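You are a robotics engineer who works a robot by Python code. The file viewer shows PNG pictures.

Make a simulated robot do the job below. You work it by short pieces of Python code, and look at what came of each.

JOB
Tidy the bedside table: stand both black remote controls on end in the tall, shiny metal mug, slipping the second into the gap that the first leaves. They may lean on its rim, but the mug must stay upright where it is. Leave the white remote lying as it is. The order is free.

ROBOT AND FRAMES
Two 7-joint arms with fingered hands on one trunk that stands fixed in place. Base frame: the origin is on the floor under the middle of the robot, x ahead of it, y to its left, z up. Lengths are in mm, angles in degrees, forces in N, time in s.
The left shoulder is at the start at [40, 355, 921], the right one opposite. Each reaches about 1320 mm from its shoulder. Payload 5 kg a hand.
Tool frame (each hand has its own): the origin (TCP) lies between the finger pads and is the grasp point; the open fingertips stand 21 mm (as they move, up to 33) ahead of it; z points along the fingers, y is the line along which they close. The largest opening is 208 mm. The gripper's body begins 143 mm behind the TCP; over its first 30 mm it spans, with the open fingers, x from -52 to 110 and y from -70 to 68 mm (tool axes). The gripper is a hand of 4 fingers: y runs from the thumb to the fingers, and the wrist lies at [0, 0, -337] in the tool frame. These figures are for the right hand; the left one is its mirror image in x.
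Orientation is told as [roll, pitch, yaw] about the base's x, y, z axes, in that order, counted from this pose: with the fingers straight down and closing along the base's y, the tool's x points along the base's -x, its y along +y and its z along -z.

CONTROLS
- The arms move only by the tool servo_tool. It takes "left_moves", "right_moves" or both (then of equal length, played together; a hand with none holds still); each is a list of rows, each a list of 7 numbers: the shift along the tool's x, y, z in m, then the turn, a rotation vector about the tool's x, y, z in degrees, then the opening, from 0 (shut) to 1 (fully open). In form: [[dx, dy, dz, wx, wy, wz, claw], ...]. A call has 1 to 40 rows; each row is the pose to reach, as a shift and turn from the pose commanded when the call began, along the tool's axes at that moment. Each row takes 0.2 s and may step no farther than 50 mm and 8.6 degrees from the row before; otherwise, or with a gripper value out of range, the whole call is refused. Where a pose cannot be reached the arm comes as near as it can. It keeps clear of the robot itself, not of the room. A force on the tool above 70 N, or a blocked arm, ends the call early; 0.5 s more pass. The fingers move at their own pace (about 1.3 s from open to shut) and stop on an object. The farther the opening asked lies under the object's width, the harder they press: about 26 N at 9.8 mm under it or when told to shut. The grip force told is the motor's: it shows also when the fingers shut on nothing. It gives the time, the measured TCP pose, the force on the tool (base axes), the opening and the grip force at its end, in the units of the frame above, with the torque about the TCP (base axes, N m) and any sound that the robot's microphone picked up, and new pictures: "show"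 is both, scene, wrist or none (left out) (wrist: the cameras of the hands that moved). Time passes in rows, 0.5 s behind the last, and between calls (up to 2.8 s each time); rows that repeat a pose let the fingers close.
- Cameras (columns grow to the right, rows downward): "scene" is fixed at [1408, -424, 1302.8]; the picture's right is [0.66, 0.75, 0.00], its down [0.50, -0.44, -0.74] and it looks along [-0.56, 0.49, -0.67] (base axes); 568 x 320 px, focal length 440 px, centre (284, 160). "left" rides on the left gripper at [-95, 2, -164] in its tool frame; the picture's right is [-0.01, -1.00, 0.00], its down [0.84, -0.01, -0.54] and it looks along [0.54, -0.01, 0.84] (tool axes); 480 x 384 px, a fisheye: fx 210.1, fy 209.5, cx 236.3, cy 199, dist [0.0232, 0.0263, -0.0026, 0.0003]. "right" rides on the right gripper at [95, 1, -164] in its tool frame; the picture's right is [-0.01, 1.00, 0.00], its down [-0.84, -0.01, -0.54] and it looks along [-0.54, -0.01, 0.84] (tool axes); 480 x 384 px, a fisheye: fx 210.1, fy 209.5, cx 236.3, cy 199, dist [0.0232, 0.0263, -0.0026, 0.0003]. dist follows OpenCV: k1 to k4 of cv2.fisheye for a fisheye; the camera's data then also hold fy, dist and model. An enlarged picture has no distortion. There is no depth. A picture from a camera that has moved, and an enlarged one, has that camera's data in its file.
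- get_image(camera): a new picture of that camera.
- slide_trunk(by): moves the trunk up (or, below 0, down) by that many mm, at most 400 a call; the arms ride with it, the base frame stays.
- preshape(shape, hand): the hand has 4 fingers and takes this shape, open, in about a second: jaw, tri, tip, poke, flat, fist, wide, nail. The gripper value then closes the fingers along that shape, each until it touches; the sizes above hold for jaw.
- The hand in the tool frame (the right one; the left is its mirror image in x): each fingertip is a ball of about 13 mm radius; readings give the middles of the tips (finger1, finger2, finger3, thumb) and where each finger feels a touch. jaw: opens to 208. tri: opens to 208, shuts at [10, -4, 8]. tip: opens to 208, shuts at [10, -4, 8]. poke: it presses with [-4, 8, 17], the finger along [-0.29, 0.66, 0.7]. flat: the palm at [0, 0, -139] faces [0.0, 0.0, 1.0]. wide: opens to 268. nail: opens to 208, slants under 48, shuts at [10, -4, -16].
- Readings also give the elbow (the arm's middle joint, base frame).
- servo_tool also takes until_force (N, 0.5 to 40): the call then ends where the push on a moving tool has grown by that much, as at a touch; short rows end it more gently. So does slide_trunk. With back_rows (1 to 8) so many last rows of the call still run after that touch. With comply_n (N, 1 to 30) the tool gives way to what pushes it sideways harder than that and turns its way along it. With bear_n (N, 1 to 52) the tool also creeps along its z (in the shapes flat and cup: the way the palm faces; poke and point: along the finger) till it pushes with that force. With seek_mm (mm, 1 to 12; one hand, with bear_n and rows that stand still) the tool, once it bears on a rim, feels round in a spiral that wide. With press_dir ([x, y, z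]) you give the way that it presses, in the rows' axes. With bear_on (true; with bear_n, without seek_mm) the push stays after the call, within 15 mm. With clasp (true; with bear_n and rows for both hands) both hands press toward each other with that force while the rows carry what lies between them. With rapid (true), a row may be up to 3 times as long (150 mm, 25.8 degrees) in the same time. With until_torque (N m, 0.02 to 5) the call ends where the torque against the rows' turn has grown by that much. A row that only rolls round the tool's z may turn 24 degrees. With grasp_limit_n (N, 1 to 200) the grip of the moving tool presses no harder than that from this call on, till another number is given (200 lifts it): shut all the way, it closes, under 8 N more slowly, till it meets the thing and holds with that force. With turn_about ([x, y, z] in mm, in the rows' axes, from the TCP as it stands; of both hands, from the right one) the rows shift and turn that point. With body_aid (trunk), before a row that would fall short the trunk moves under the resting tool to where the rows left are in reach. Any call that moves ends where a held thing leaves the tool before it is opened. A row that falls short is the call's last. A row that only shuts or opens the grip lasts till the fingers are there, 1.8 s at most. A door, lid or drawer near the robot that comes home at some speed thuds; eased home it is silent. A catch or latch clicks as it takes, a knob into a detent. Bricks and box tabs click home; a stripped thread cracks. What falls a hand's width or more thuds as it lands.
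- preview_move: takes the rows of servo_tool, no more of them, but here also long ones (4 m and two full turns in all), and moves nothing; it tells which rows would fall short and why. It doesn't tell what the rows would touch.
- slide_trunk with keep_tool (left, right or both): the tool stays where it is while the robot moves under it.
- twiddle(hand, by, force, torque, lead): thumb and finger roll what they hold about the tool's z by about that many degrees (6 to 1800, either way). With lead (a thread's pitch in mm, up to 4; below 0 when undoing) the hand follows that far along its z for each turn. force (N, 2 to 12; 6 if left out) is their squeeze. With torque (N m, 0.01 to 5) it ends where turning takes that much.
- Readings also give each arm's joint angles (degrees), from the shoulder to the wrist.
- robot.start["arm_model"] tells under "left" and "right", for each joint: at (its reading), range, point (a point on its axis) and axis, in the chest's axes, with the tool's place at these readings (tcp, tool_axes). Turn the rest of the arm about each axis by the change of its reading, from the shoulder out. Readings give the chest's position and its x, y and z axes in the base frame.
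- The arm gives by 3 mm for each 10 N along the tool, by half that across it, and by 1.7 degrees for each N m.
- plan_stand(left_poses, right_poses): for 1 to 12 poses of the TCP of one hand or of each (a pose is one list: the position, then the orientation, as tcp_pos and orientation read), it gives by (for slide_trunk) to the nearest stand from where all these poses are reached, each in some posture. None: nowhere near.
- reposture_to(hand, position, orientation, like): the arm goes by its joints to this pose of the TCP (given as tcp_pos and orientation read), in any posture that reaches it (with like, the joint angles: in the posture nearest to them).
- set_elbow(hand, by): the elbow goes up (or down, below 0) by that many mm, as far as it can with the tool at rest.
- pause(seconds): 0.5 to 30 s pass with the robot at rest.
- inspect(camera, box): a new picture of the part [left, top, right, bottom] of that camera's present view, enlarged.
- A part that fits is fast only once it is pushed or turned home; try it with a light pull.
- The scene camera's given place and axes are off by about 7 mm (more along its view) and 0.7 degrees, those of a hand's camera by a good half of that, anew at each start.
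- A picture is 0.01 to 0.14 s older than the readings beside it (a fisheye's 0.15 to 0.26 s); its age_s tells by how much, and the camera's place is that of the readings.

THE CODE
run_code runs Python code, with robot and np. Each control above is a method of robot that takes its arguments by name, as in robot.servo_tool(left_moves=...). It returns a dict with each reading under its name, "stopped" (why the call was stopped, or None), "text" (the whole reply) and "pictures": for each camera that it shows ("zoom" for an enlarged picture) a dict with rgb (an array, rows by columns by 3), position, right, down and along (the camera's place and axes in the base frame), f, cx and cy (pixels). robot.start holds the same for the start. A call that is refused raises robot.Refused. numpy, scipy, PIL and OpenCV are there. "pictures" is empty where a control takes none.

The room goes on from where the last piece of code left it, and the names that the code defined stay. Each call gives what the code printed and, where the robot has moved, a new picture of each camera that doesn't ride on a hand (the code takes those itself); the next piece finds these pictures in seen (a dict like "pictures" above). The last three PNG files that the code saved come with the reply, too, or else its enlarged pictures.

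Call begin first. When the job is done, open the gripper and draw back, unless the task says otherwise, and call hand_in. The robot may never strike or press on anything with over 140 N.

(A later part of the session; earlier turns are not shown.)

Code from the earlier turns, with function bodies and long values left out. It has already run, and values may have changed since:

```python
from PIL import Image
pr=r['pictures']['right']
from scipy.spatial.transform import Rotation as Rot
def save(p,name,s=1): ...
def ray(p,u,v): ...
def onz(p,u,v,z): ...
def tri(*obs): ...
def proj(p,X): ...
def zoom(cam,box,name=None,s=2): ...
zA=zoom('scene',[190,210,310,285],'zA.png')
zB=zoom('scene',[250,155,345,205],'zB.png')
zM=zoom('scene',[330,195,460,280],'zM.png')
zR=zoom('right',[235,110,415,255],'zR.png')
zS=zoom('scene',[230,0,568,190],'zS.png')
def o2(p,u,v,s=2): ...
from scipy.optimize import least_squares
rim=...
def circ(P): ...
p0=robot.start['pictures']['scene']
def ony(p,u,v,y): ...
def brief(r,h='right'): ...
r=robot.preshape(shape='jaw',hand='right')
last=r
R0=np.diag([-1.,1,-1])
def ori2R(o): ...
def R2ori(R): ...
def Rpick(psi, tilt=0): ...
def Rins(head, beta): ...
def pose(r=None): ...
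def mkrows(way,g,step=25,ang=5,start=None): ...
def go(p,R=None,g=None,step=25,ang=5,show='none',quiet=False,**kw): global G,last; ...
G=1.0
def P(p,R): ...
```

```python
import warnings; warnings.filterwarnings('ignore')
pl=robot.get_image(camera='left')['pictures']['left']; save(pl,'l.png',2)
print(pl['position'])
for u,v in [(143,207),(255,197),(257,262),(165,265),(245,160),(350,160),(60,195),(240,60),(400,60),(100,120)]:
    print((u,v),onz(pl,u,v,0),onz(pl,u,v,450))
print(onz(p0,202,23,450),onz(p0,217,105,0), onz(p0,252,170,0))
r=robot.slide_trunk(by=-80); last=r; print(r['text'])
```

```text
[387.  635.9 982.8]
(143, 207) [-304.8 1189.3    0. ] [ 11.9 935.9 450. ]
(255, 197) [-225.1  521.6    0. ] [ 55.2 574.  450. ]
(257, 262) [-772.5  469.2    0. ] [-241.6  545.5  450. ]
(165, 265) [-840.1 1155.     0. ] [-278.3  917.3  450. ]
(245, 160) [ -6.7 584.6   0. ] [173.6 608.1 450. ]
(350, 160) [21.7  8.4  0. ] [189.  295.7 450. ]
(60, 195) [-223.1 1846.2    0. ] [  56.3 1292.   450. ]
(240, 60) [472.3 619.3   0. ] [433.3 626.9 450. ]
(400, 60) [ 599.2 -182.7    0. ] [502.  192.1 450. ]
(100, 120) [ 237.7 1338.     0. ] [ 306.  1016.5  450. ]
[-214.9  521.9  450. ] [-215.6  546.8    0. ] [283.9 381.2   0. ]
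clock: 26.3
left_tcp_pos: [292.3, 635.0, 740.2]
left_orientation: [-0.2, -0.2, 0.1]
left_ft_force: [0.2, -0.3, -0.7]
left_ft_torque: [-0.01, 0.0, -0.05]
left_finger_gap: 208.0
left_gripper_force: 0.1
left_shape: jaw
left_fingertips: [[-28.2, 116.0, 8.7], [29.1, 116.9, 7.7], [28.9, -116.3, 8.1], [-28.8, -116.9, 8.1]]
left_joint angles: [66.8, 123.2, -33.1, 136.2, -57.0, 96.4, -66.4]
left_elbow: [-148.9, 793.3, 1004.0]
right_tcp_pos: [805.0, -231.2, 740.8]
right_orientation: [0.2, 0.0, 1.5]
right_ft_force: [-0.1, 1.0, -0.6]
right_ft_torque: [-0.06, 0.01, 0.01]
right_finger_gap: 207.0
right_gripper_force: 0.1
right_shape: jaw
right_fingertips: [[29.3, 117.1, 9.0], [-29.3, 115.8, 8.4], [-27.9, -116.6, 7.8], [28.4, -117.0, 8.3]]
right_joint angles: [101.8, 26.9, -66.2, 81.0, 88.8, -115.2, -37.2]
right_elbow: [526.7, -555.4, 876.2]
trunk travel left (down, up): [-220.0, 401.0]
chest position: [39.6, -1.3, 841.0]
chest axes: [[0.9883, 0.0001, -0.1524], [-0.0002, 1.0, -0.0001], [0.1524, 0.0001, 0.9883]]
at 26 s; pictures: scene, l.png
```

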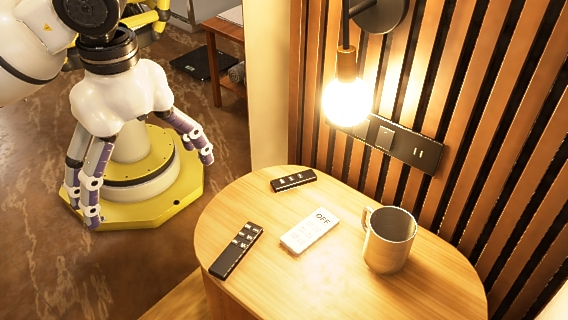

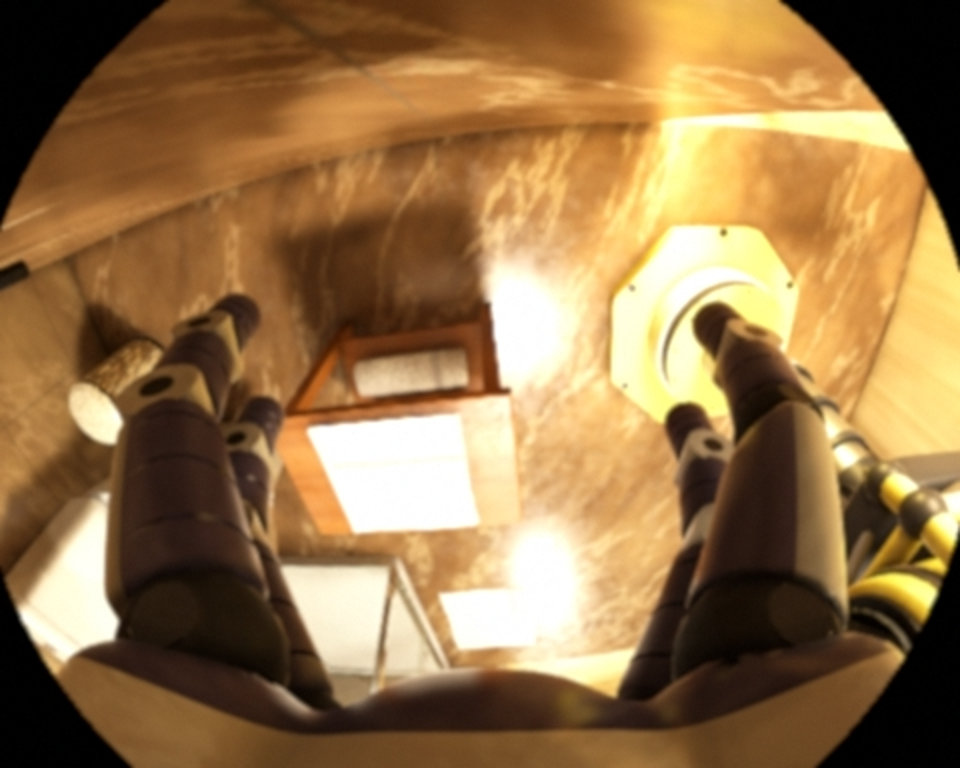

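```python
for u,v in [(256,152),(208,170),(215,205),(0,300),(0,200),(675,92),(690,200),(480,95),(280,480),(500,465)]:
    print((u,v),onz(pr,u/2,v/2,0))
print('bed',onz(pr,140,257,520),onz(pr,255,257,520))
AM=robot.start['arm_model']['right']
ax=np.array(AM['axis']);ax/=np.linalg.norm(ax,axis=1)[:,None];pt=np.array(AM['point']);q0=np.array(AM['at']);lim=np.array(AM['range'])
TA=np.array(AM['tool_axes']).T
def fk(q,chest):
    cp,cR=chest;R=np.eye(3);t=np.zeros(3);pts=[]
    for i in range(7):
        pts.append(cp+cR@(R@pt[i]+t))
        Ri=Rot.from_rotvec(ax[i]*np.radians(q[i]-q0[i])).as_matrix()
        t=R@(pt[i]-Ri@pt[i])+t;R=R@Ri
    return cp+cR@(R@np.array(AM['tcp'])+t),cR@R@TA,np.array(pts)
def chest(r=None):
    r=r or last;return np.array(r['chest position']),np.array(r['chest axes']).T
p,R,pts=fk(last['right_joint angles'],chest());print(p,R2ori(R),pts)
def ik(p,R,qs,ch,w=0.05):
    def f(q):
        pp,RR,_=fk(q,ch)
        return np.r_[pp-p,Rot.from_matrix(R.T@RR).as_rotvec(degrees=True)*5,(q-qs)*w]
    s=least_squares(f,np.clip(qs,lim[:,0]+2,lim[:,1]-2),bounds=(lim[:,0]+1,lim[:,1]-1))
    return s.x,np.linalg.norm(s.fun[:6])
chE=(np.array([95,0,620.]),Rot.from_euler('y',20,degrees=True).as_matrix())
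qs=np.array(last['right_joint angles'])
for n,p,R in [('B',[830,35,566],Rpick(70)),('Bup',[830,-30,700],Rpick(70)),('Ah',[898,-42,566],Rpick(-71)),('At',[957,-210,566],Rpick(109))]+[(f'ins{h},{b},{z}',[1139,88,z],Rins(h,b)) for h in (25,35,45) for b in (0,20,35) for z in (695,810)]:
    q,e=ik(np.array(p),R,qs if n[0]!='i' else np.array([100,10,-60,40,80,-30,100.]),chE);print(n,q,round(e,1),fk(q,chE)[2][3])
```

```text
(256, 152) [ 661.3 -741.3    0. ]
(208, 170) [ 684.6 -881.7    0. ]
(215, 205) [ 775.2 -875.8    0. ]
(0, 300) [  936.3 -1970.3     0. ]
(0, 200) [  600.1 -1764.5     0. ]
(675, 92) [511.7 219.4   0. ]
(690, 200) [761.7 292.1   0. ]
(480, 95) [ 568.  -219.8    0. ]
(280, 480) [1688.8 -890.6    0. ]
(500, 465) [1586.5 -134.8    0. ]
bed [1258.8 -569.4  520. ] [1233.1 -163.5  520. ]
[ 805.9 -231.9  740.8] [ 0.1 -0.   1.6] [[  59.4 -269.9  838. ]
 [  59.4 -356.6  838. ]
 [ 195.6 -425.8  845.2]
 [ 527.8 -556.9  877.8]
 [ 637.5 -467.5  941.4]
 [ 805.9 -232.4 1077.9]
 [ 805.9 -232.3 1023. ]]
B [ 119.6    2.   -68.2   65.3   89.8 -114.   -95. ] 0.1 [ 614.9 -339.   711.9]
Bup [ 135.1    5.9  -79.    58.   105.5 -114.  -102.1] 0.1 [ 573.  -371.4  836.6]
Ah [ 119.8    5.3  -68.7   58.1   86.7 -114.    34.9] 0.0 [ 614.6 -368.3  713.8]
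At [ 120.3   15.7  -70.3   55.2   85.3 -114.  -158.8] 0.1 [ 603.6 -459.7  714.5]
ins25,0,695 [ 87.8   5.3 -45.8  82.9   8.1 -46.3 128.2] 0.1 [ 595.6 -375.9  444.4]
ins25,0,810 [100.5   6.8 -50.5  78.9  16.9 -49.3 131.2] 0.1 [ 620.1 -387.4  552.4]
ins25,20,695 [110.   10.5 -65.8  74.7  39.8 -56.9 132.2] 0.1 [ 621.  -415.   628.2]
ins25,20,810 [120.6   8.5 -67.8  66.9  50.2 -57.4 128.5] 0.1 [ 611.7 -396.5  720.3]
ins25,35,695 [121.1   6.  -73.5  60.3  62.8 -63.  122.9] 0.0 [ 612.8 -373.3  721.7]
ins25,35,810 [129.2   0.9 -71.6  47.5  69.9 -66.  114.7] 0.0 [ 591.6 -328.4  792.2]
ins35,0,695 [ 89.1   9.6 -46.2  81.   26.5 -37.2 116.3] 0.1 [ 596.7 -413.5  456.5]
ins35,0,810 [101.2  10.6 -50.7  77.   33.9 -39.6 119.4] 0.1 [ 617.6 -421.2  559.4]
ins35,20,695 [110.4  13.6 -66.2  72.9  53.7 -48.4 118.6] 0.1 [ 616.9 -442.6  631.4]
ins35,20,810 [119.9  11.  -66.9  64.9  63.3 -50.8 113.8] 0.0 [ 610.4 -419.2  714.8]
ins35,35,695 [119.8   7.8 -71.1  58.4  71.8 -59.4 108.1] 0.0 [ 614.  -389.9  711.5]
ins35,35,810 [127.6   2.2 -67.8  45.1  77.3 -64.2 100.3] 0.0 [ 596.2 -340.6  781.1]
ins45,0,695 [ 95.4  15.8 -55.2  76.2  53.3 -25.8 102.4] 0.1 [ 601.9 -464.4  508.4]
ins45,0,810 [105.9  15.2 -57.8  72.1  60.7 -28.8 102.9] 0.1 [ 613.9 -459.   597.4]
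ins45,20,695 [110.7  15.  -66.   68.1  72.3 -43.1  98.8] 0.0 [ 614.5 -454.6  634.6]
ins45,20,810 [118.5  11.3 -63.3  59.6  78.3 -48.7  94. ] 0.0 [ 612.  -422.6  704.5]
ins45,35,695 [118.1   7.7 -66.8  53.5  81.2 -59.3  90.7] 0.0 [ 616.2 -389.8  699.8]
ins45,35,810 [126.5   1.2 -62.5  38.4  84.5 -65.4  83.5] 0.1 [ 598.1 -332.7  774.3]
at 26 s; pictures: none, as the robot has not moved
```

```python
V=[pr]
go([790,-200,780],Rpick(0,-25),g=1.0)
for by in (-100,-100):
    last=robot.slide_trunk(by=by,keep_tool='right'); brief(last); brief(last,'left'); print(last['chest position'],last['chest axes'],last['trunk travel left (down, up)'])
    if last['stopped'] or abs(last['left_tcp_pos'][0]-292)>15: break
def snap(name='r.png'):
    robot.pause(seconds=0.5)
    p=robot.get_image(camera='right')['pictures']['right']; save(p,name,2); V.append(p); return p
snap()
save(robot.get_image(camera='left')['pictures']['left'],'l.png',1)
```

```text
t 28.0 stop None pos [790.7, -199.8, 779.7] ori [-0.5, -25.2, 0.3] F [-0.4, -0.5, 1.2] T [0.04, 0.01, 0.06] gap 207.0 gf 0.1
  tips [[29.3, 117.1, 9.0], [-29.5, 116.8, 7.5], [-27.9, -116.6, 7.8], [28.4, -117.0, 8.3]] q [110.7, 35.0, -76.9, 105.0, 80.9, -98.3, -22.1] elb [481.9, -618.8, 942.6]
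t 30.2 stop None pos [789.2, -199.6, 780.2] ori [-0.4, -24.9, 0.3] F [0.0, 0.7, 0.1] T [-0.02, 0.0, 0.01] gap 207.0 gf 0.1
  tips [[29.3, 117.1, 9.0], [-29.5, 116.8, 7.5], [-27.9, -116.6, 7.8], [28.4, -117.0, 8.3]] q [123.7, 32.9, -70.9, 101.8, 86.8, -106.1, -23.0] elb [511.7, -603.9, 884.8]
t 30.2 stop None pos [292.3, 634.1, 641.0] ori [-0.1, -0.3, 0.0] F [0.6, -0.5, -0.1] T [-0.04, -0.01, 0.01] gap 208.0 gf 0.1
  tips [[-28.2, 116.0, 8.7], [29.1, 116.9, 7.7], [28.9, -116.3, 8.1], [-28.8, -116.9, 8.1]] q [78.9, 126.7, -35.9, 138.2, -55.7, 97.3, -68.4] elb [-152.1, 780.0, 895.0]
[69.4, 0.1, 742.8] [[0.9606, 0.0, -0.2778], [0.0, 1.0, -0.0001], [0.2778, 0.0001, 0.9606]] [-120.0, 501.0]
t 32.4 stop None pos [789.8, -199.7, 780.3] ori [-0.4, -24.9, 0.3] F [0.5, -0.4, -1.4] T [-0.03, -0.01, -0.01] gap 207.0 gf 0.1
  tips [[29.3, 117.1, 9.0], [-29.5, 116.8, 7.5], [-27.9, -116.6, 7.8], [28.4, -117.0, 8.3]] q [138.4, 29.7, -64.6, 96.9, 90.8, -114.4, -23.4] elb [545.4, -582.1, 825.2]
t 32.4 stop None pos [292.8, 634.6, 539.4] ori [0.0, 0.1, 0.0] F [0.1, -0.2, 0.9] T [0.03, 0.01, -0.02] gap 208.0 gf 0.0
  tips [[-28.2, 116.0, 8.7], [29.1, 116.9, 7.7], [28.9, -116.3, 8.1], [-28.8, -116.9, 8.1]] q [92.5, 131.9, -38.2, 140.2, -53.9, 98.3, -71.9] elb [-158.5, 748.3, 792.1]
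[110.7, -0.2, 642.1] [[0.8998, 0.0001, -0.4364], [-0.0001, 1.0, 0.0], [0.4364, 0.0, 0.8998]] [-20.0, 601.0]
at 33 s; pictures: scene, r.png, l.png
```

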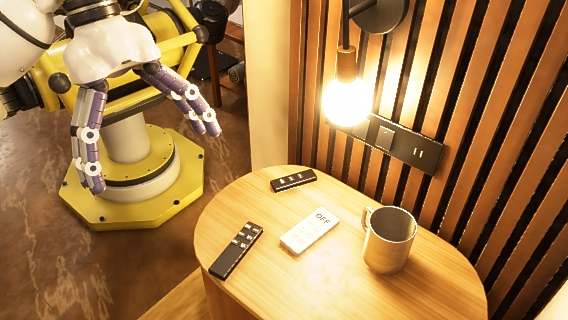

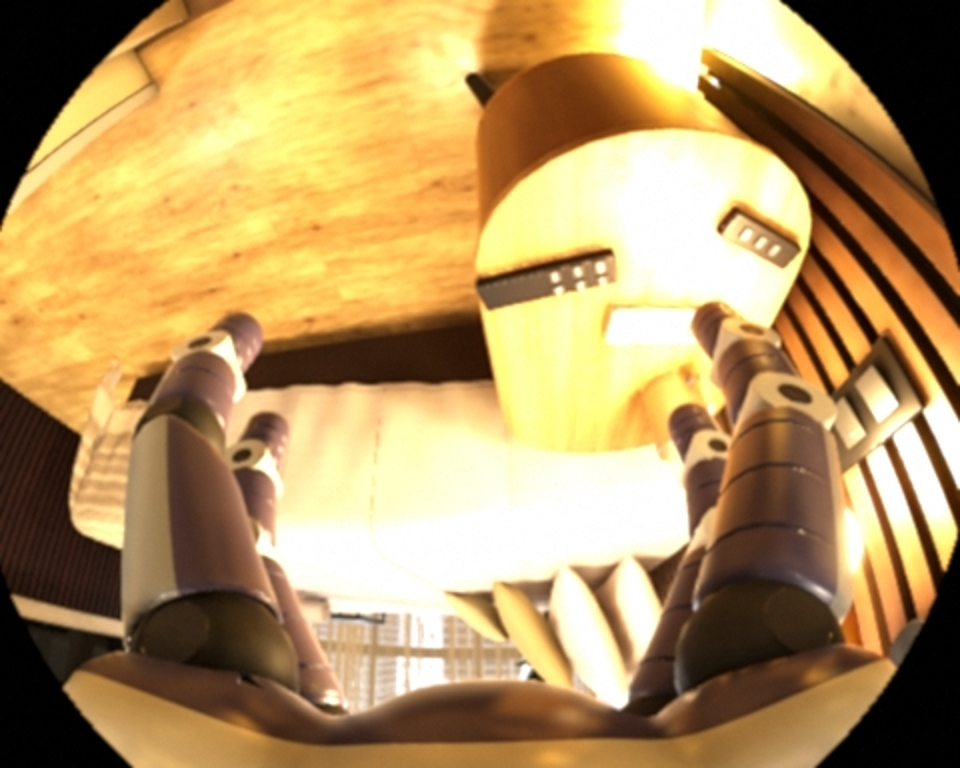

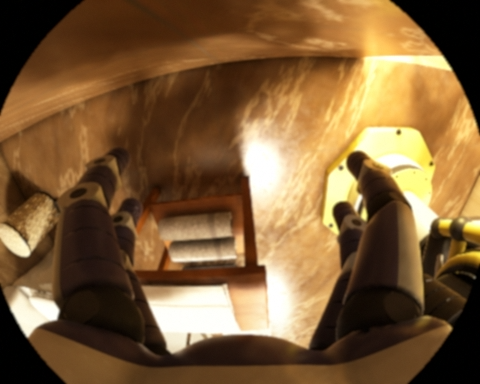

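```python
go([900,-130,730],Rpick(38,-25))
v2=snap('r.png')
z2=zoom('right',[150,60,330,240],'z2.png')
```

```text
t 35.7 stop None pos [899.0, -130.5, 731.1] ori [0.1, -25.2, 38.0] F [0.0, 1.3, 0.6] T [-0.02, -0.01, 0.0] gap 207.0 gf 0.0
  tips [[29.3, 117.1, 9.0], [-29.5, 116.8, 7.5], [-27.9, -116.6, 7.8], [28.4, -117.0, 8.3]] q [136.7, 28.1, -72.9, 83.1, 96.8, -94.7, -68.9] elb [564.1, -561.7, 806.2]
at 36 s; pictures: scene, r.png, z2.png
```

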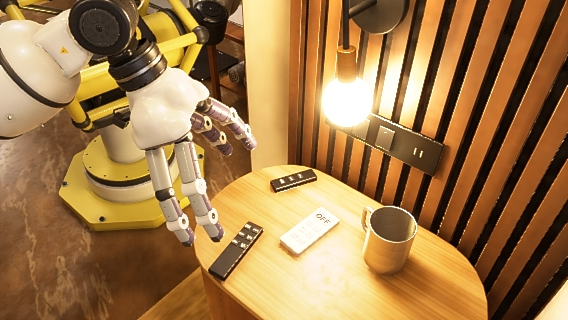

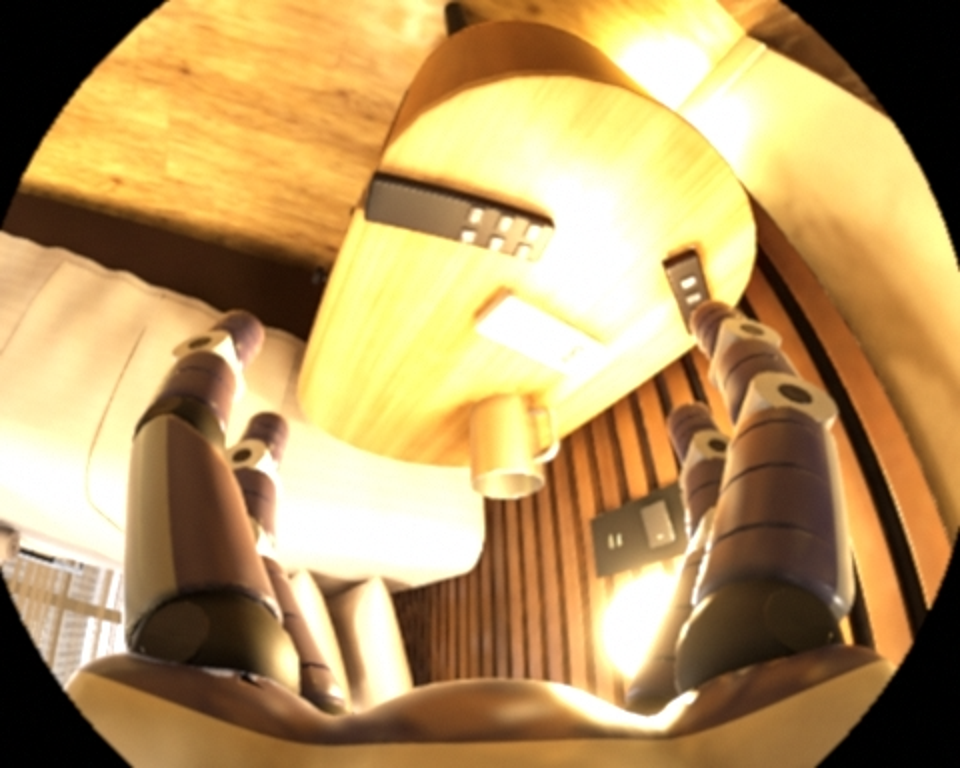

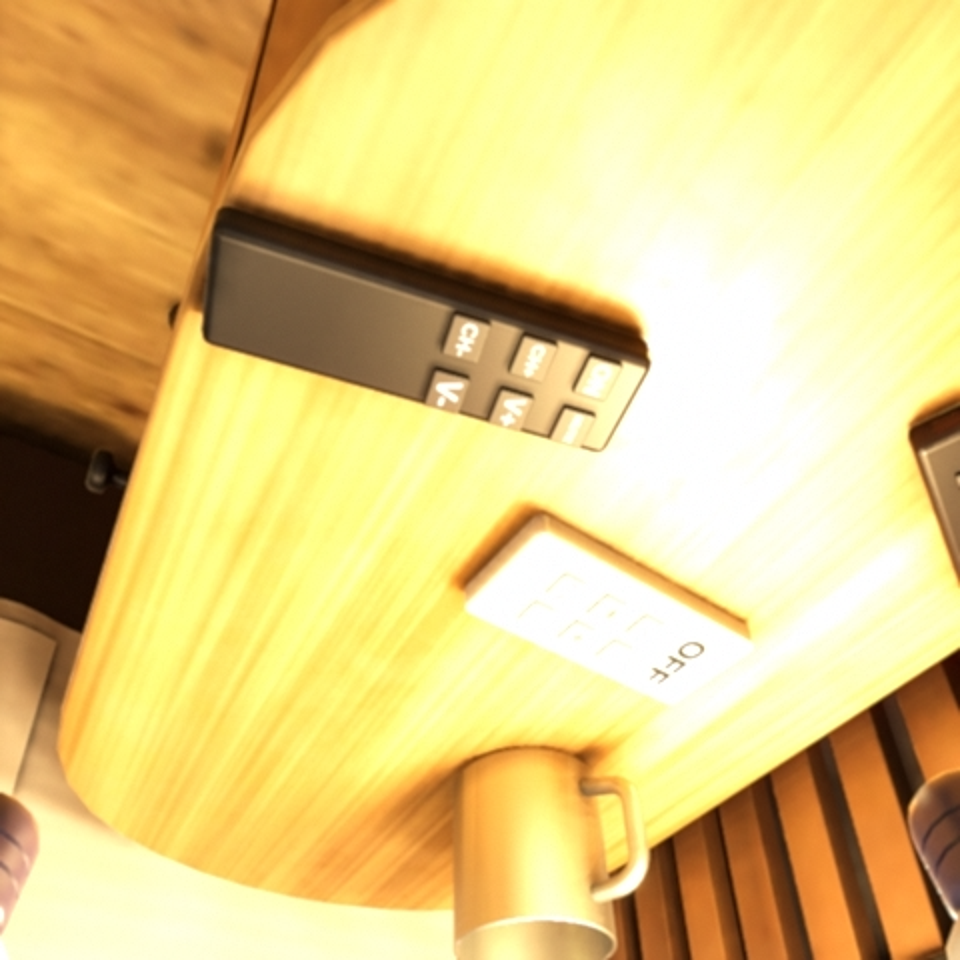

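```python
z2m=zoom('right',[215,180,295,260],'z2m.png')
z2l=zoom('right',[270,220,400,350],'z2l.png')
ch=chest();qs=np.array(last['right_joint angles'])
for n,p,R in [('B',[830,35,566],Rpick(70,3)),('Bup',[830,35,640],Rpick(70,3)),('Bup',[830,35,680],Rpick(70,0)),('Bup',[820,0,680],Rpick(70,-15)),('Ah',[898,-42,566],Rpick(-71,3)),('At',[957,-210,566],Rpick(109,0))]:
    q,e=ik(np.array(p),R,qs,ch);print(n,q,round(e,1),fk(q,ch)[2][3])
rows=mkrows([([820,0,680],Rpick(70,-15)),([830,35,620],Rpick(70,3)),([830,35,566],Rpick(70,3))],1.0)
print(robot.preview_move(right_moves=rows)['text'])
```

```text
B [ 131.4    3.3  -80.8   67.1  100.4 -108.   -93.6] 0.0 [ 621.5 -348.7  774.1]
Bup [ 135.8    0.9  -78.5   60.5  101.8 -112.5  -96.4] 0.1 [ 608.2 -327.6  812.2]
Bup [ 137.7    1.5  -76.5   59.4  102.7 -112.5  -97. ] 0.1 [ 601.6 -333.   829.6]
Bup [ 133.8   15.9  -71.7   78.7  104.  -100.3  -91.3] 0.0 [ 603.  -461.3  796.4]
Ah [ 133.9   10.6  -87.5   63.9  106.  -101.    36.7] 0.1 [ 613.2 -413.1  790.5]
At [ 129.7   19.5  -81.    61.2   95.1 -108.  -155.4] 0.1 [ 607.9 -491.   754.9]
every row is in reach
right fingertips at the last pose, as now bent (base frame): [[711.0, 48.0, 557.0], [731.0, 102.0, 555.0], [951.0, 22.0, 555.0], [931.0, -32.0, 558.0]]
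at 36 s; pictures: scene, z2m.png, z2l.png
```

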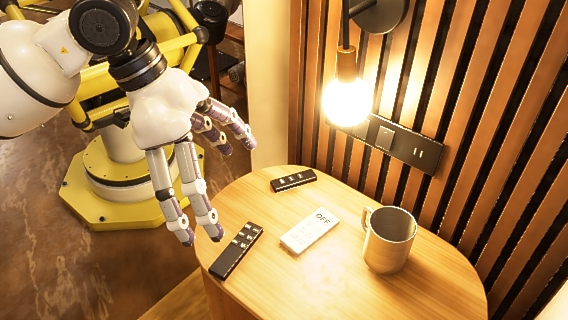

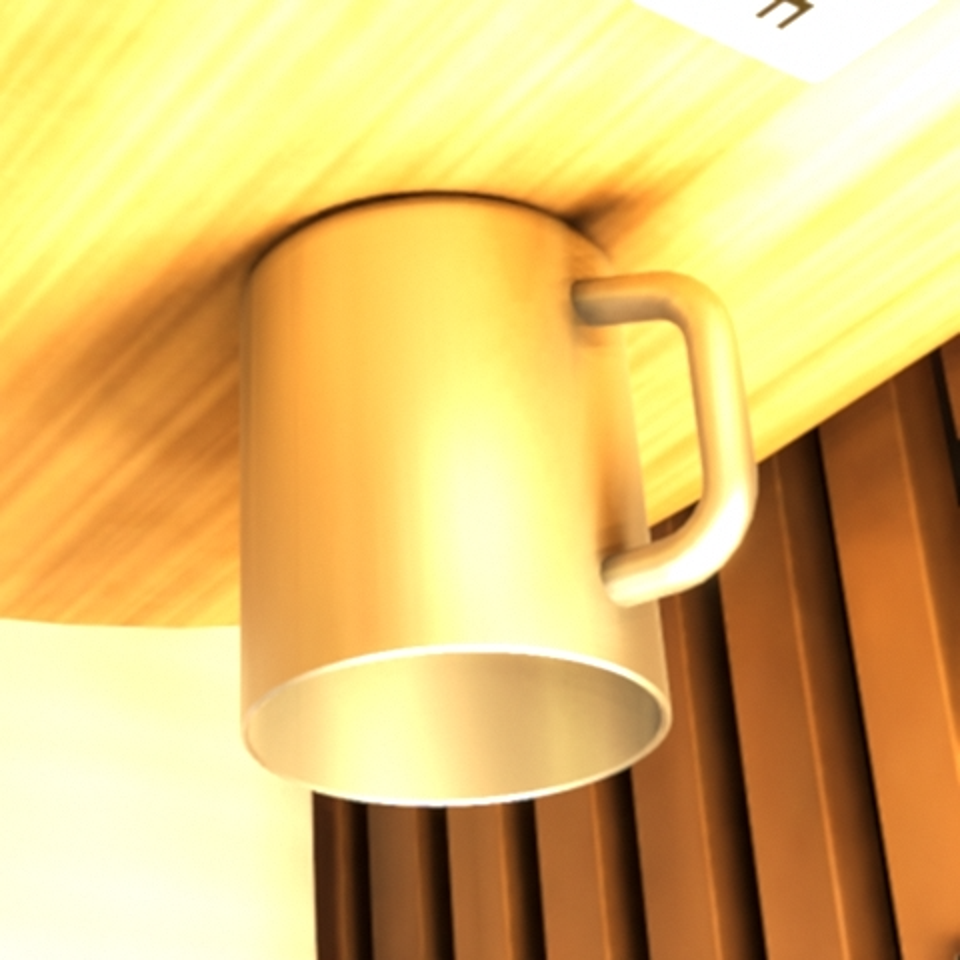

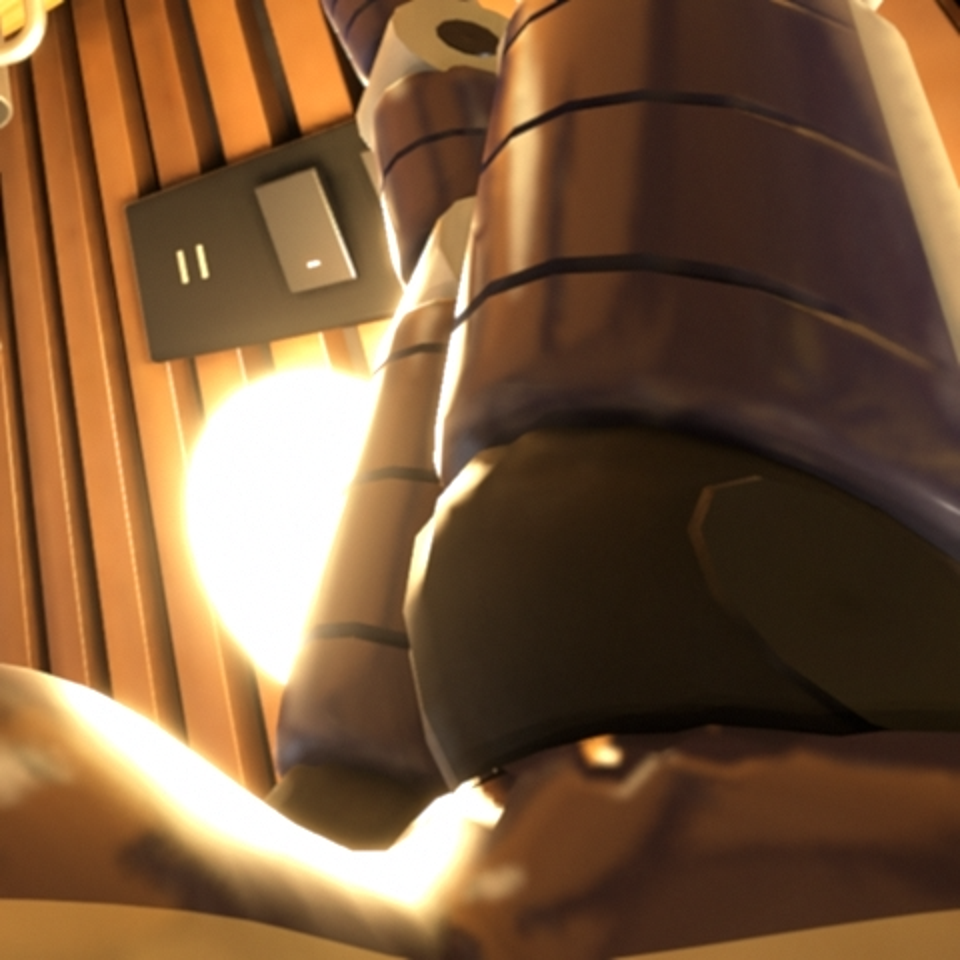

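```python
print('bulb',*tri(o2(zS,394,342),o2(z2l,320,510)))
print('sw',*tri(o2(zS,525,447),o2(z2l,313,264)))
go([815,-10,665],Rpick(70,-3),g=0.45)
v3=snap('r.png')
z3=zoom('right',[165,130,315,280],'z3.png')
```

```text
bulb [973.2 115.1 836. ] [np.float64(3.212469997752506), np.float64(3.2124699977525895)]
sw [1007.6  211.2  737.7] [np.float64(7.954447566608801), np.float64(7.95444756660879)]
t 38.2 stop None pos [816.8, -10.6, 659.8] ori [0.4, -2.4, 70.1] F [0.0, -0.7, -1.7] T [0.12, 0.13, -0.01] gap 100.4 gf 0.1
  tips [[29.8, 60.0, 8.3], [-28.8, 60.2, 7.9], [-28.9, -60.9, 8.0], [29.1, -64.9, 8.8]] q [140.3, 10.4, -83.2, 70.7, 110.1, -105.3, -95.2] elb [590.5, -410.7, 844.5]
at 39 s; pictures: scene, r.png, z3.png
```

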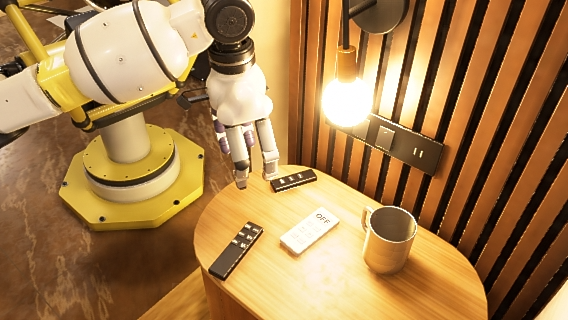

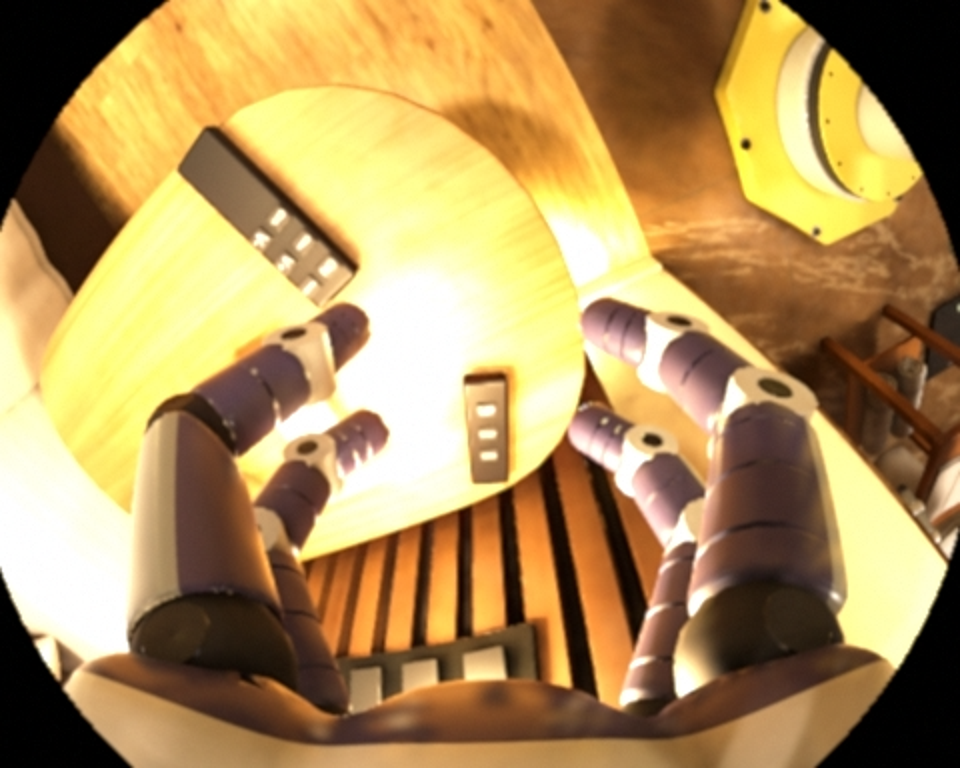

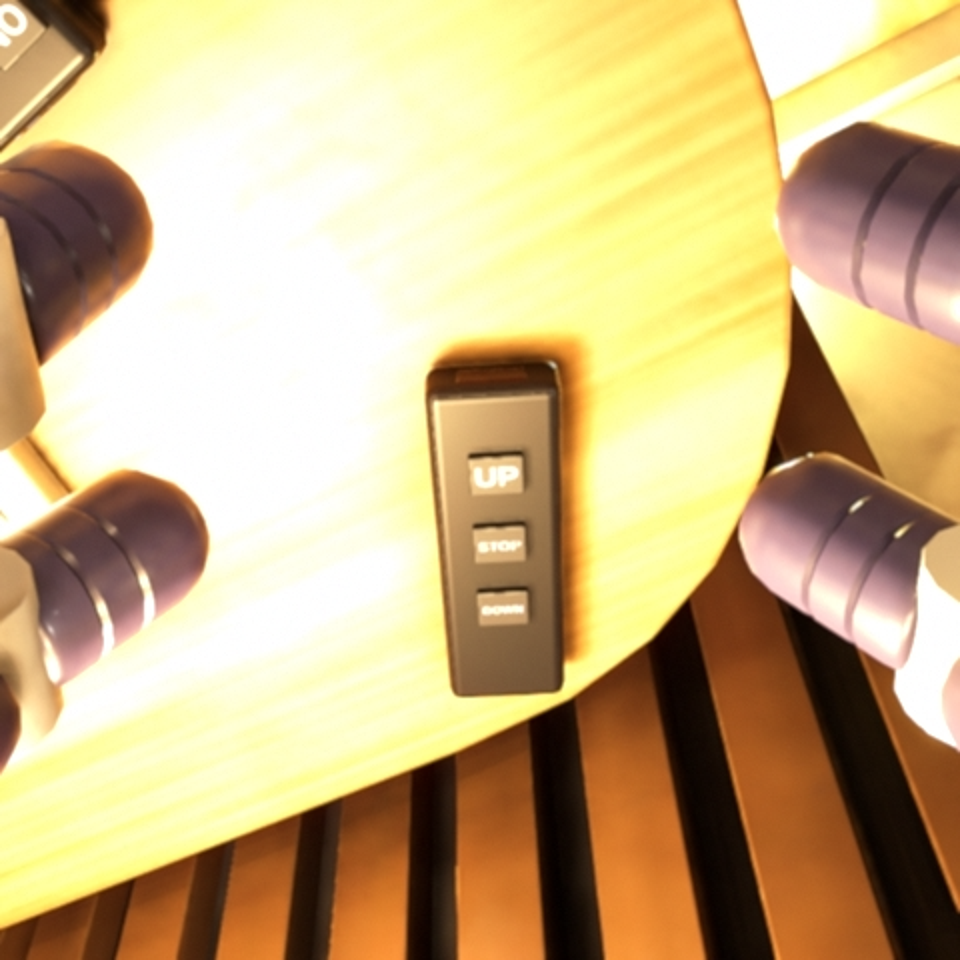

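```python
last=robot.pause(seconds=0.5); brief(last); print(last['chest position'])
z3a=zoom('right',[80,55,190,165],'z3a.png')
z3b=zoom('right',[205,175,285,255],'z3b.png')
zs3=zoom('scene',[200,110,330,210],'zs3.png')
```

```text
t 39.2 stop None pos [815.7, -10.2, 664.3] ori [-0.1, -2.8, 70.0] F [0.4, -0.2, -0.8] T [0.0, 0.0, -0.05] gap 93.7 gf 0.1
  tips [[29.3, 58.8, 7.4], [-28.8, 59.1, 8.1], [-29.0, -59.7, 8.1], [29.2, -59.6, 8.2]] q [140.2, 10.6, -83.1, 70.9, 110.0, -105.0, -95.0] elb [588.6, -413.4, 847.5]
[111.4, -0.2, 641.6]
at 39 s; pictures: scene, z3a.png, z3b.png, zs3.png
```

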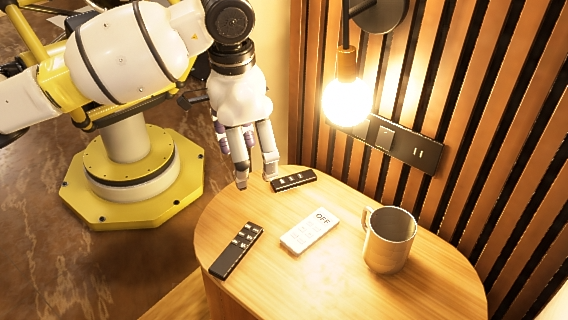

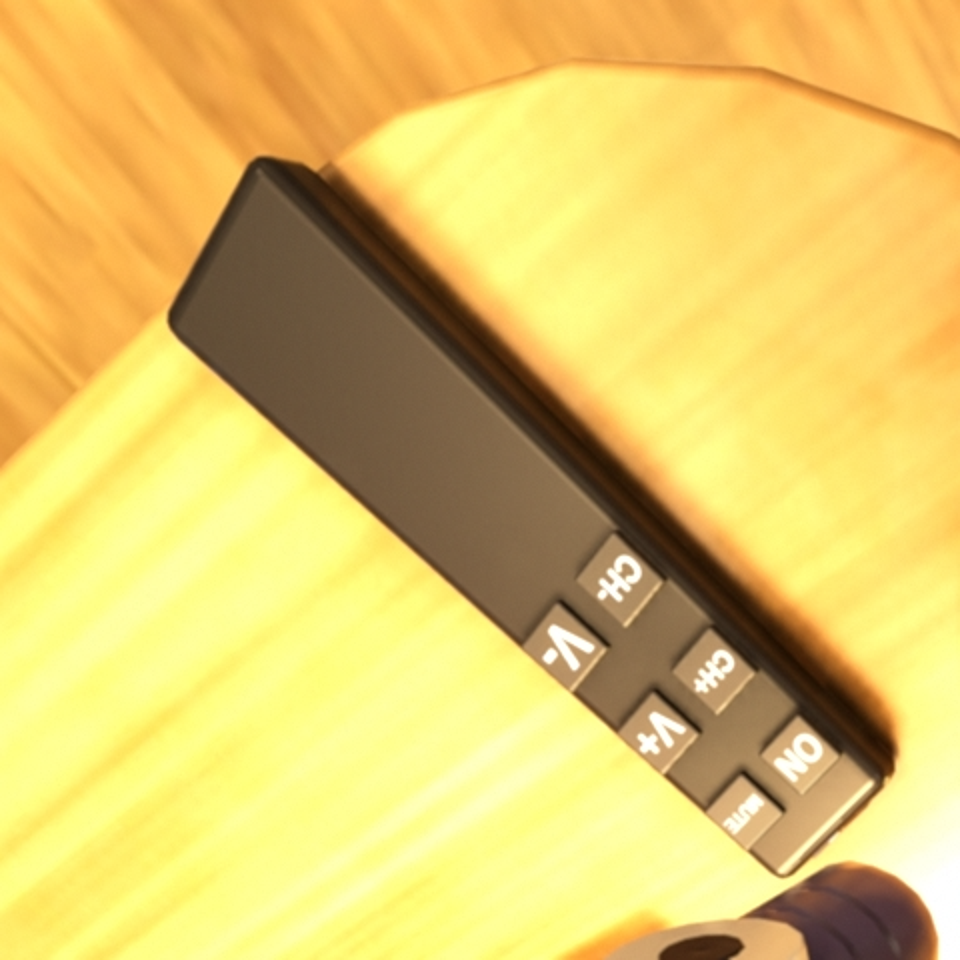

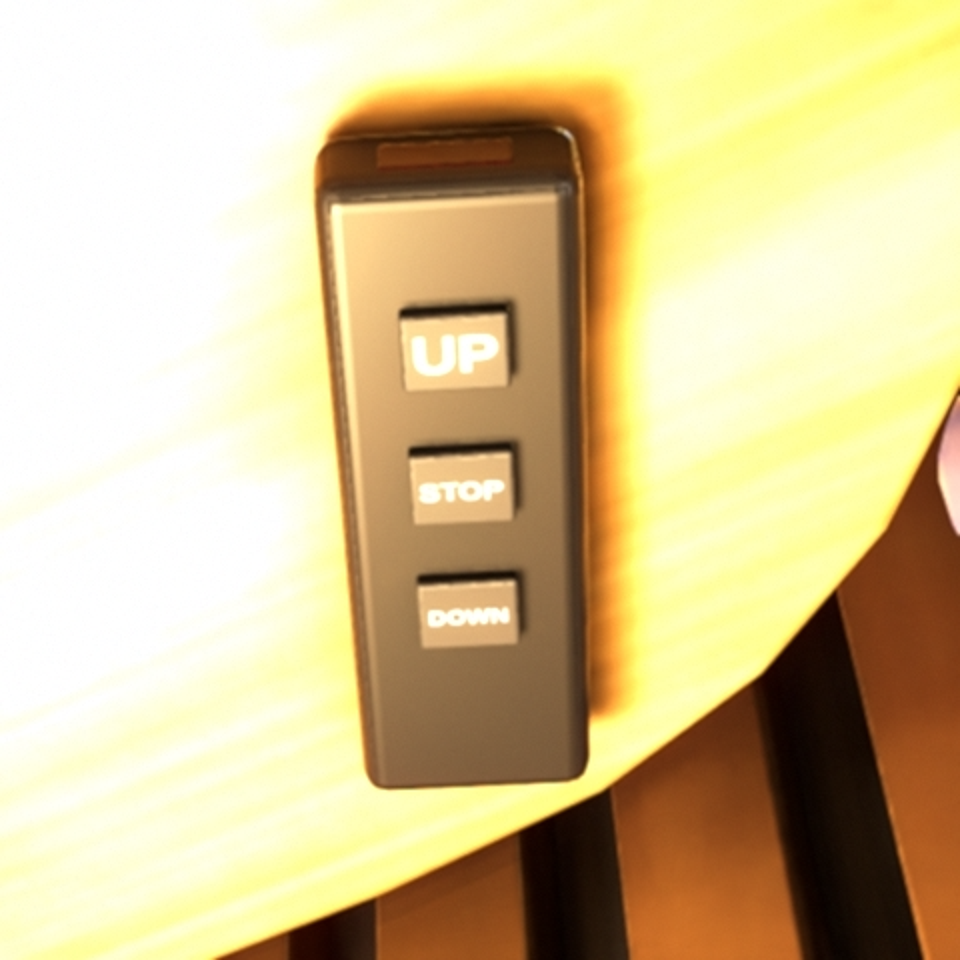

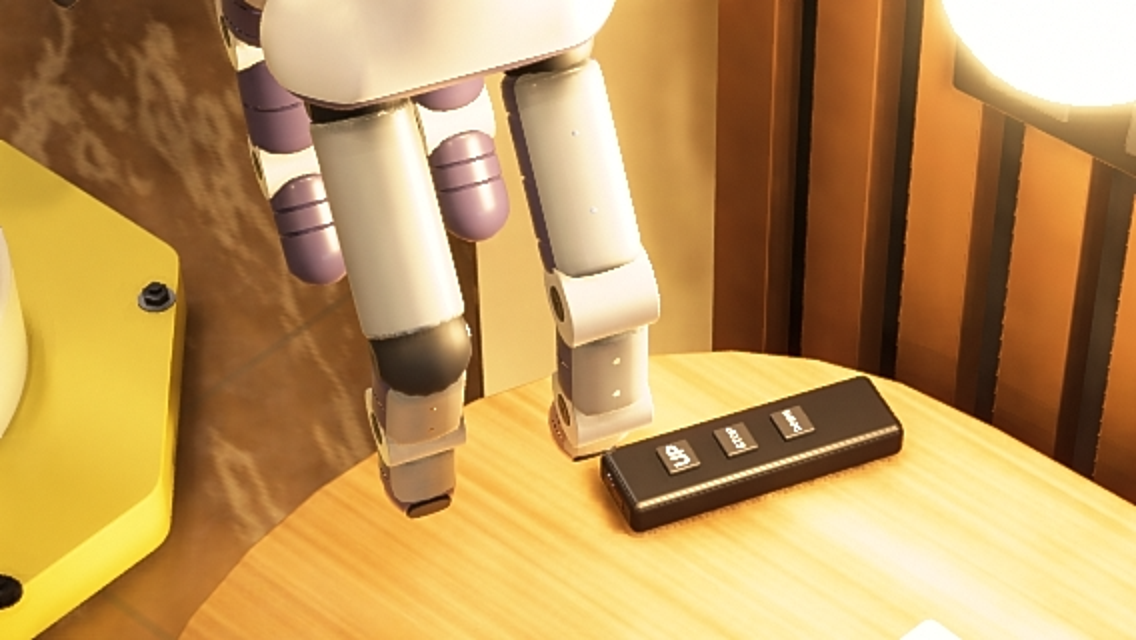

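```python
def axes(p): return np.c_[p['right'],p['down'],p['along']]
def corr(p,x):
    q=dict(p);A=axes(p);q['position']=p['position']+A@x[:3]
    A2=A@Rot.from_rotvec(np.radians(x[3:6])).as_matrix();q['right'],q['down'],q['along']=A2.T;return q
isS=lambda p: abs(p['position'][0]-1408)<1
obs={'ON':[(zA,549,139),(zR,287,462),(z2,599,380),(z3a,798,758)],
'MUTE':[(zA,618,172),(z2,571,430),(z3a,744,814)],
'CH+':[(zA,496,203),(zR,245,474),(z2,535,360),(z3a,714,672)],
'CH-':[(zA,440,269),(zR,204,486),(z2,466,340),(z3a,619,580)],
'V+':[(zA,565,237),(z2,512,412),(z3a,659,734)],
'V-':[(zA,511,303),(zR,210,517),(z2,446,392),(z3a,565,650)],
'UP':[(zB,385,335),(zR,590,361),(z3b,455,354)],
'STOP':[(zB,494,301),(zR,627,377),(z3b,462,491)],
'DOWN':[(zB,600,269),(zR,664,390),(z3b,468,616)],
'sw':[(zS,525,447),(z2l,313,264)],
'usb':[(zS,633,514),(z2l,193,264)],
'O':[(zR,488,580),(z2,692,650)],
}
Rc=ori2R(last['right_orientation']);pc=np.array(last['right_tcp_pos']);tips=np.array(last['right_fingertips'])
tipobs=[(zs3,316,252,pc+Rc@tips[0]),(zs3,476,207,pc+Rc@tips[1])]
rimH=[(243,735),(262,700),(320,668),(400,651),(480,648),(560,656),(630,680),(668,715),(645,755),(580,785),(500,802),(420,804),(340,794),(280,772)]
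names=list(obs);X0=np.array([tri(*[o2(*o) for o in obs[n]])[0] for n in names])
def res(x):
    xs,xh=x[:6],x[6:12];m=x[12:16];X=x[16:].reshape(-1,3);out=[xs/np.array([5,5,8,.6,.6,.6]),xh/np.array([3,3,4,.35,.35,.35])]
    C=lambda p:corr(p,xs if isS(p) else xh)
    for n,Xi in zip(names,X):
        for p,u,v in obs[n]:
            o,d=ray(C(p),u/2,v/2);e=Xi-o;out.append((e-d*(e@d))/0.6)
    for p,u,v,Xi in tipobs:
        o,d=ray(C(p),u/2,v/2);e=Xi-o;out.append((e-d*(e@d))/1.5)
    for p,L in((zM,rim),(z2m,rimH)):
        for u,v in L: out.append([(np.linalg.norm(onz(C(p),u/2,v/2,m[2])[:2]-m[:2])-m[3])/2.5])
    zz=X[:9,2];out.append((zz[:6]-zz[:6].mean())/0.3);out.append((zz[6:]-zz[6:].mean())/0.3)
    return np.concatenate(out)
s=least_squares(res,np.r_[np.zeros(12),1139,88,650,43,X0.ravel()])
np.set_printoptions(precision=2,suppress=True)
xs,xh,mug=s.x[:6],s.x[6:12],s.x[12:16];print(xs,xh,mug,np.sqrt(np.mean(s.fun**2)))
C=lambda p:corr(p,xs if isS(p) else xh)
for n,Xi in zip(names,s.x[16:].reshape(-1,3)): print(n,Xi)
cov=np.linalg.inv(s.jac.T@s.jac);print(np.sqrt(np.diag(cov))[:19])
print('bulb',*tri(o2(C(zS),394,342),o2(C(z2l),320,510)))
```

```text
[ -3.07   0.43 -10.58   0.51   0.44  -0.45] [-0.37 -1.02 -5.99  0.79 -0.47  0.57] [1139.39  100.06  652.09   45.08] 0.4655378355440324
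ON [896.23 -72.38 559.17]
MUTE [916.53 -65.96 559.18]
CH+ [903.6  -95.36 559.12]
CH- [ 911.33 -118.51  559.17]
V+ [923.71 -88.8  559.15]
V- [ 931.47 -111.88  559.17]
UP [838.39  78.61 558.67]
STOP [846.26 101.71 558.78]
DOWN [853.6  124.62 558.79]
sw [1009.66  218.65  738.17]
usb [1083.84  234.87  721.91]
O [975.81  67.23 558.62]
[4.19 3.87 4.51 0.23 0.24 0.28 1.43 1.4  0.71 0.18 0.16 0.17 1.9  2.25
 1.1  0.51 1.13 1.1  1.08]
bulb [975.04 119.66 838.9 ] [np.float64(3.061364458721191), np.float64(3.061364458721204)]
at 39 s; pictures: none, as the robot has not moved
```

```python
from PIL import ImageDraw
for u,v in [(317,188),(584,180),(368,788),(588,778)]: print('B',onz(C(z3b),u/2,v/2,555))
for u,v in [(254,156),(166,322),(784,882),(886,778)]: print('A',onz(C(z3a),u/2,v/2,555.5))
def boxpts(c,R,dims):
    return np.array([c+R@(np.array([i,j,k])*np.array(dims)/2) for i in(-1,1) for j in(-1,1) for k in(-1,1)])
E=[(a,b) for a in range(8) for b in range(a) if bin(a^b).count('1')==1]
def overlay(p,boxes=(),name='o.png',circles=(),points=(),s=2):
    im=Image.fromarray(p['rgb']);im=im.resize((im.width*s,im.height*s),Image.BICUBIC);d=ImageDraw.Draw(im);q=C(p)
    for b in boxes:
        U=[proj(q,x)*s for x in boxpts(*b)]
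        for a,b_ in E: d.line([*U[a],*U[b_]],fill=(0,255,0))
    for cx,cy,cz,rr in circles:
        U=[tuple(proj(q,[cx+rr*np.cos(t),cy+rr*np.sin(t),cz])*s) for t in np.linspace(0,2*np.pi,60)];d.line(U,fill=(0,128,255))
    for x in points:
        u=proj(q,x)*s;d.ellipse([u[0]-3,u[1]-3,u[0]+3,u[1]+3],outline=(255,0,0))
    im.save(name)
Rz=lambda a:Rot.from_euler('z',a,degrees=True).as_matrix()
bB=(np.array([848.2,107.7,548.7]),Rz(71.7),(112,37,15))
bA=(np.array([926.3,-127.5,549.]),Rz(108.1),(146,40,15))
overlay(zB,[bB],'o1.png');overlay(zA,[bA],'o2.png');overlay(z3b,[bB],'o3.png')
```

```text
B [847.23  49.27 555.  ]
B [813.82  61.22 555.  ]
B [882.74 156.95 555.  ]
B [849.42 167.83 555.  ]
A [ 929.13 -201.4   555.5 ]
A [ 965.23 -189.15  555.5 ]
A [918.69 -46.73 555.5 ]
A [880.97 -60.04 555.5 ]
at 39 s; pictures: o1.png, o2.png, o3.png
```

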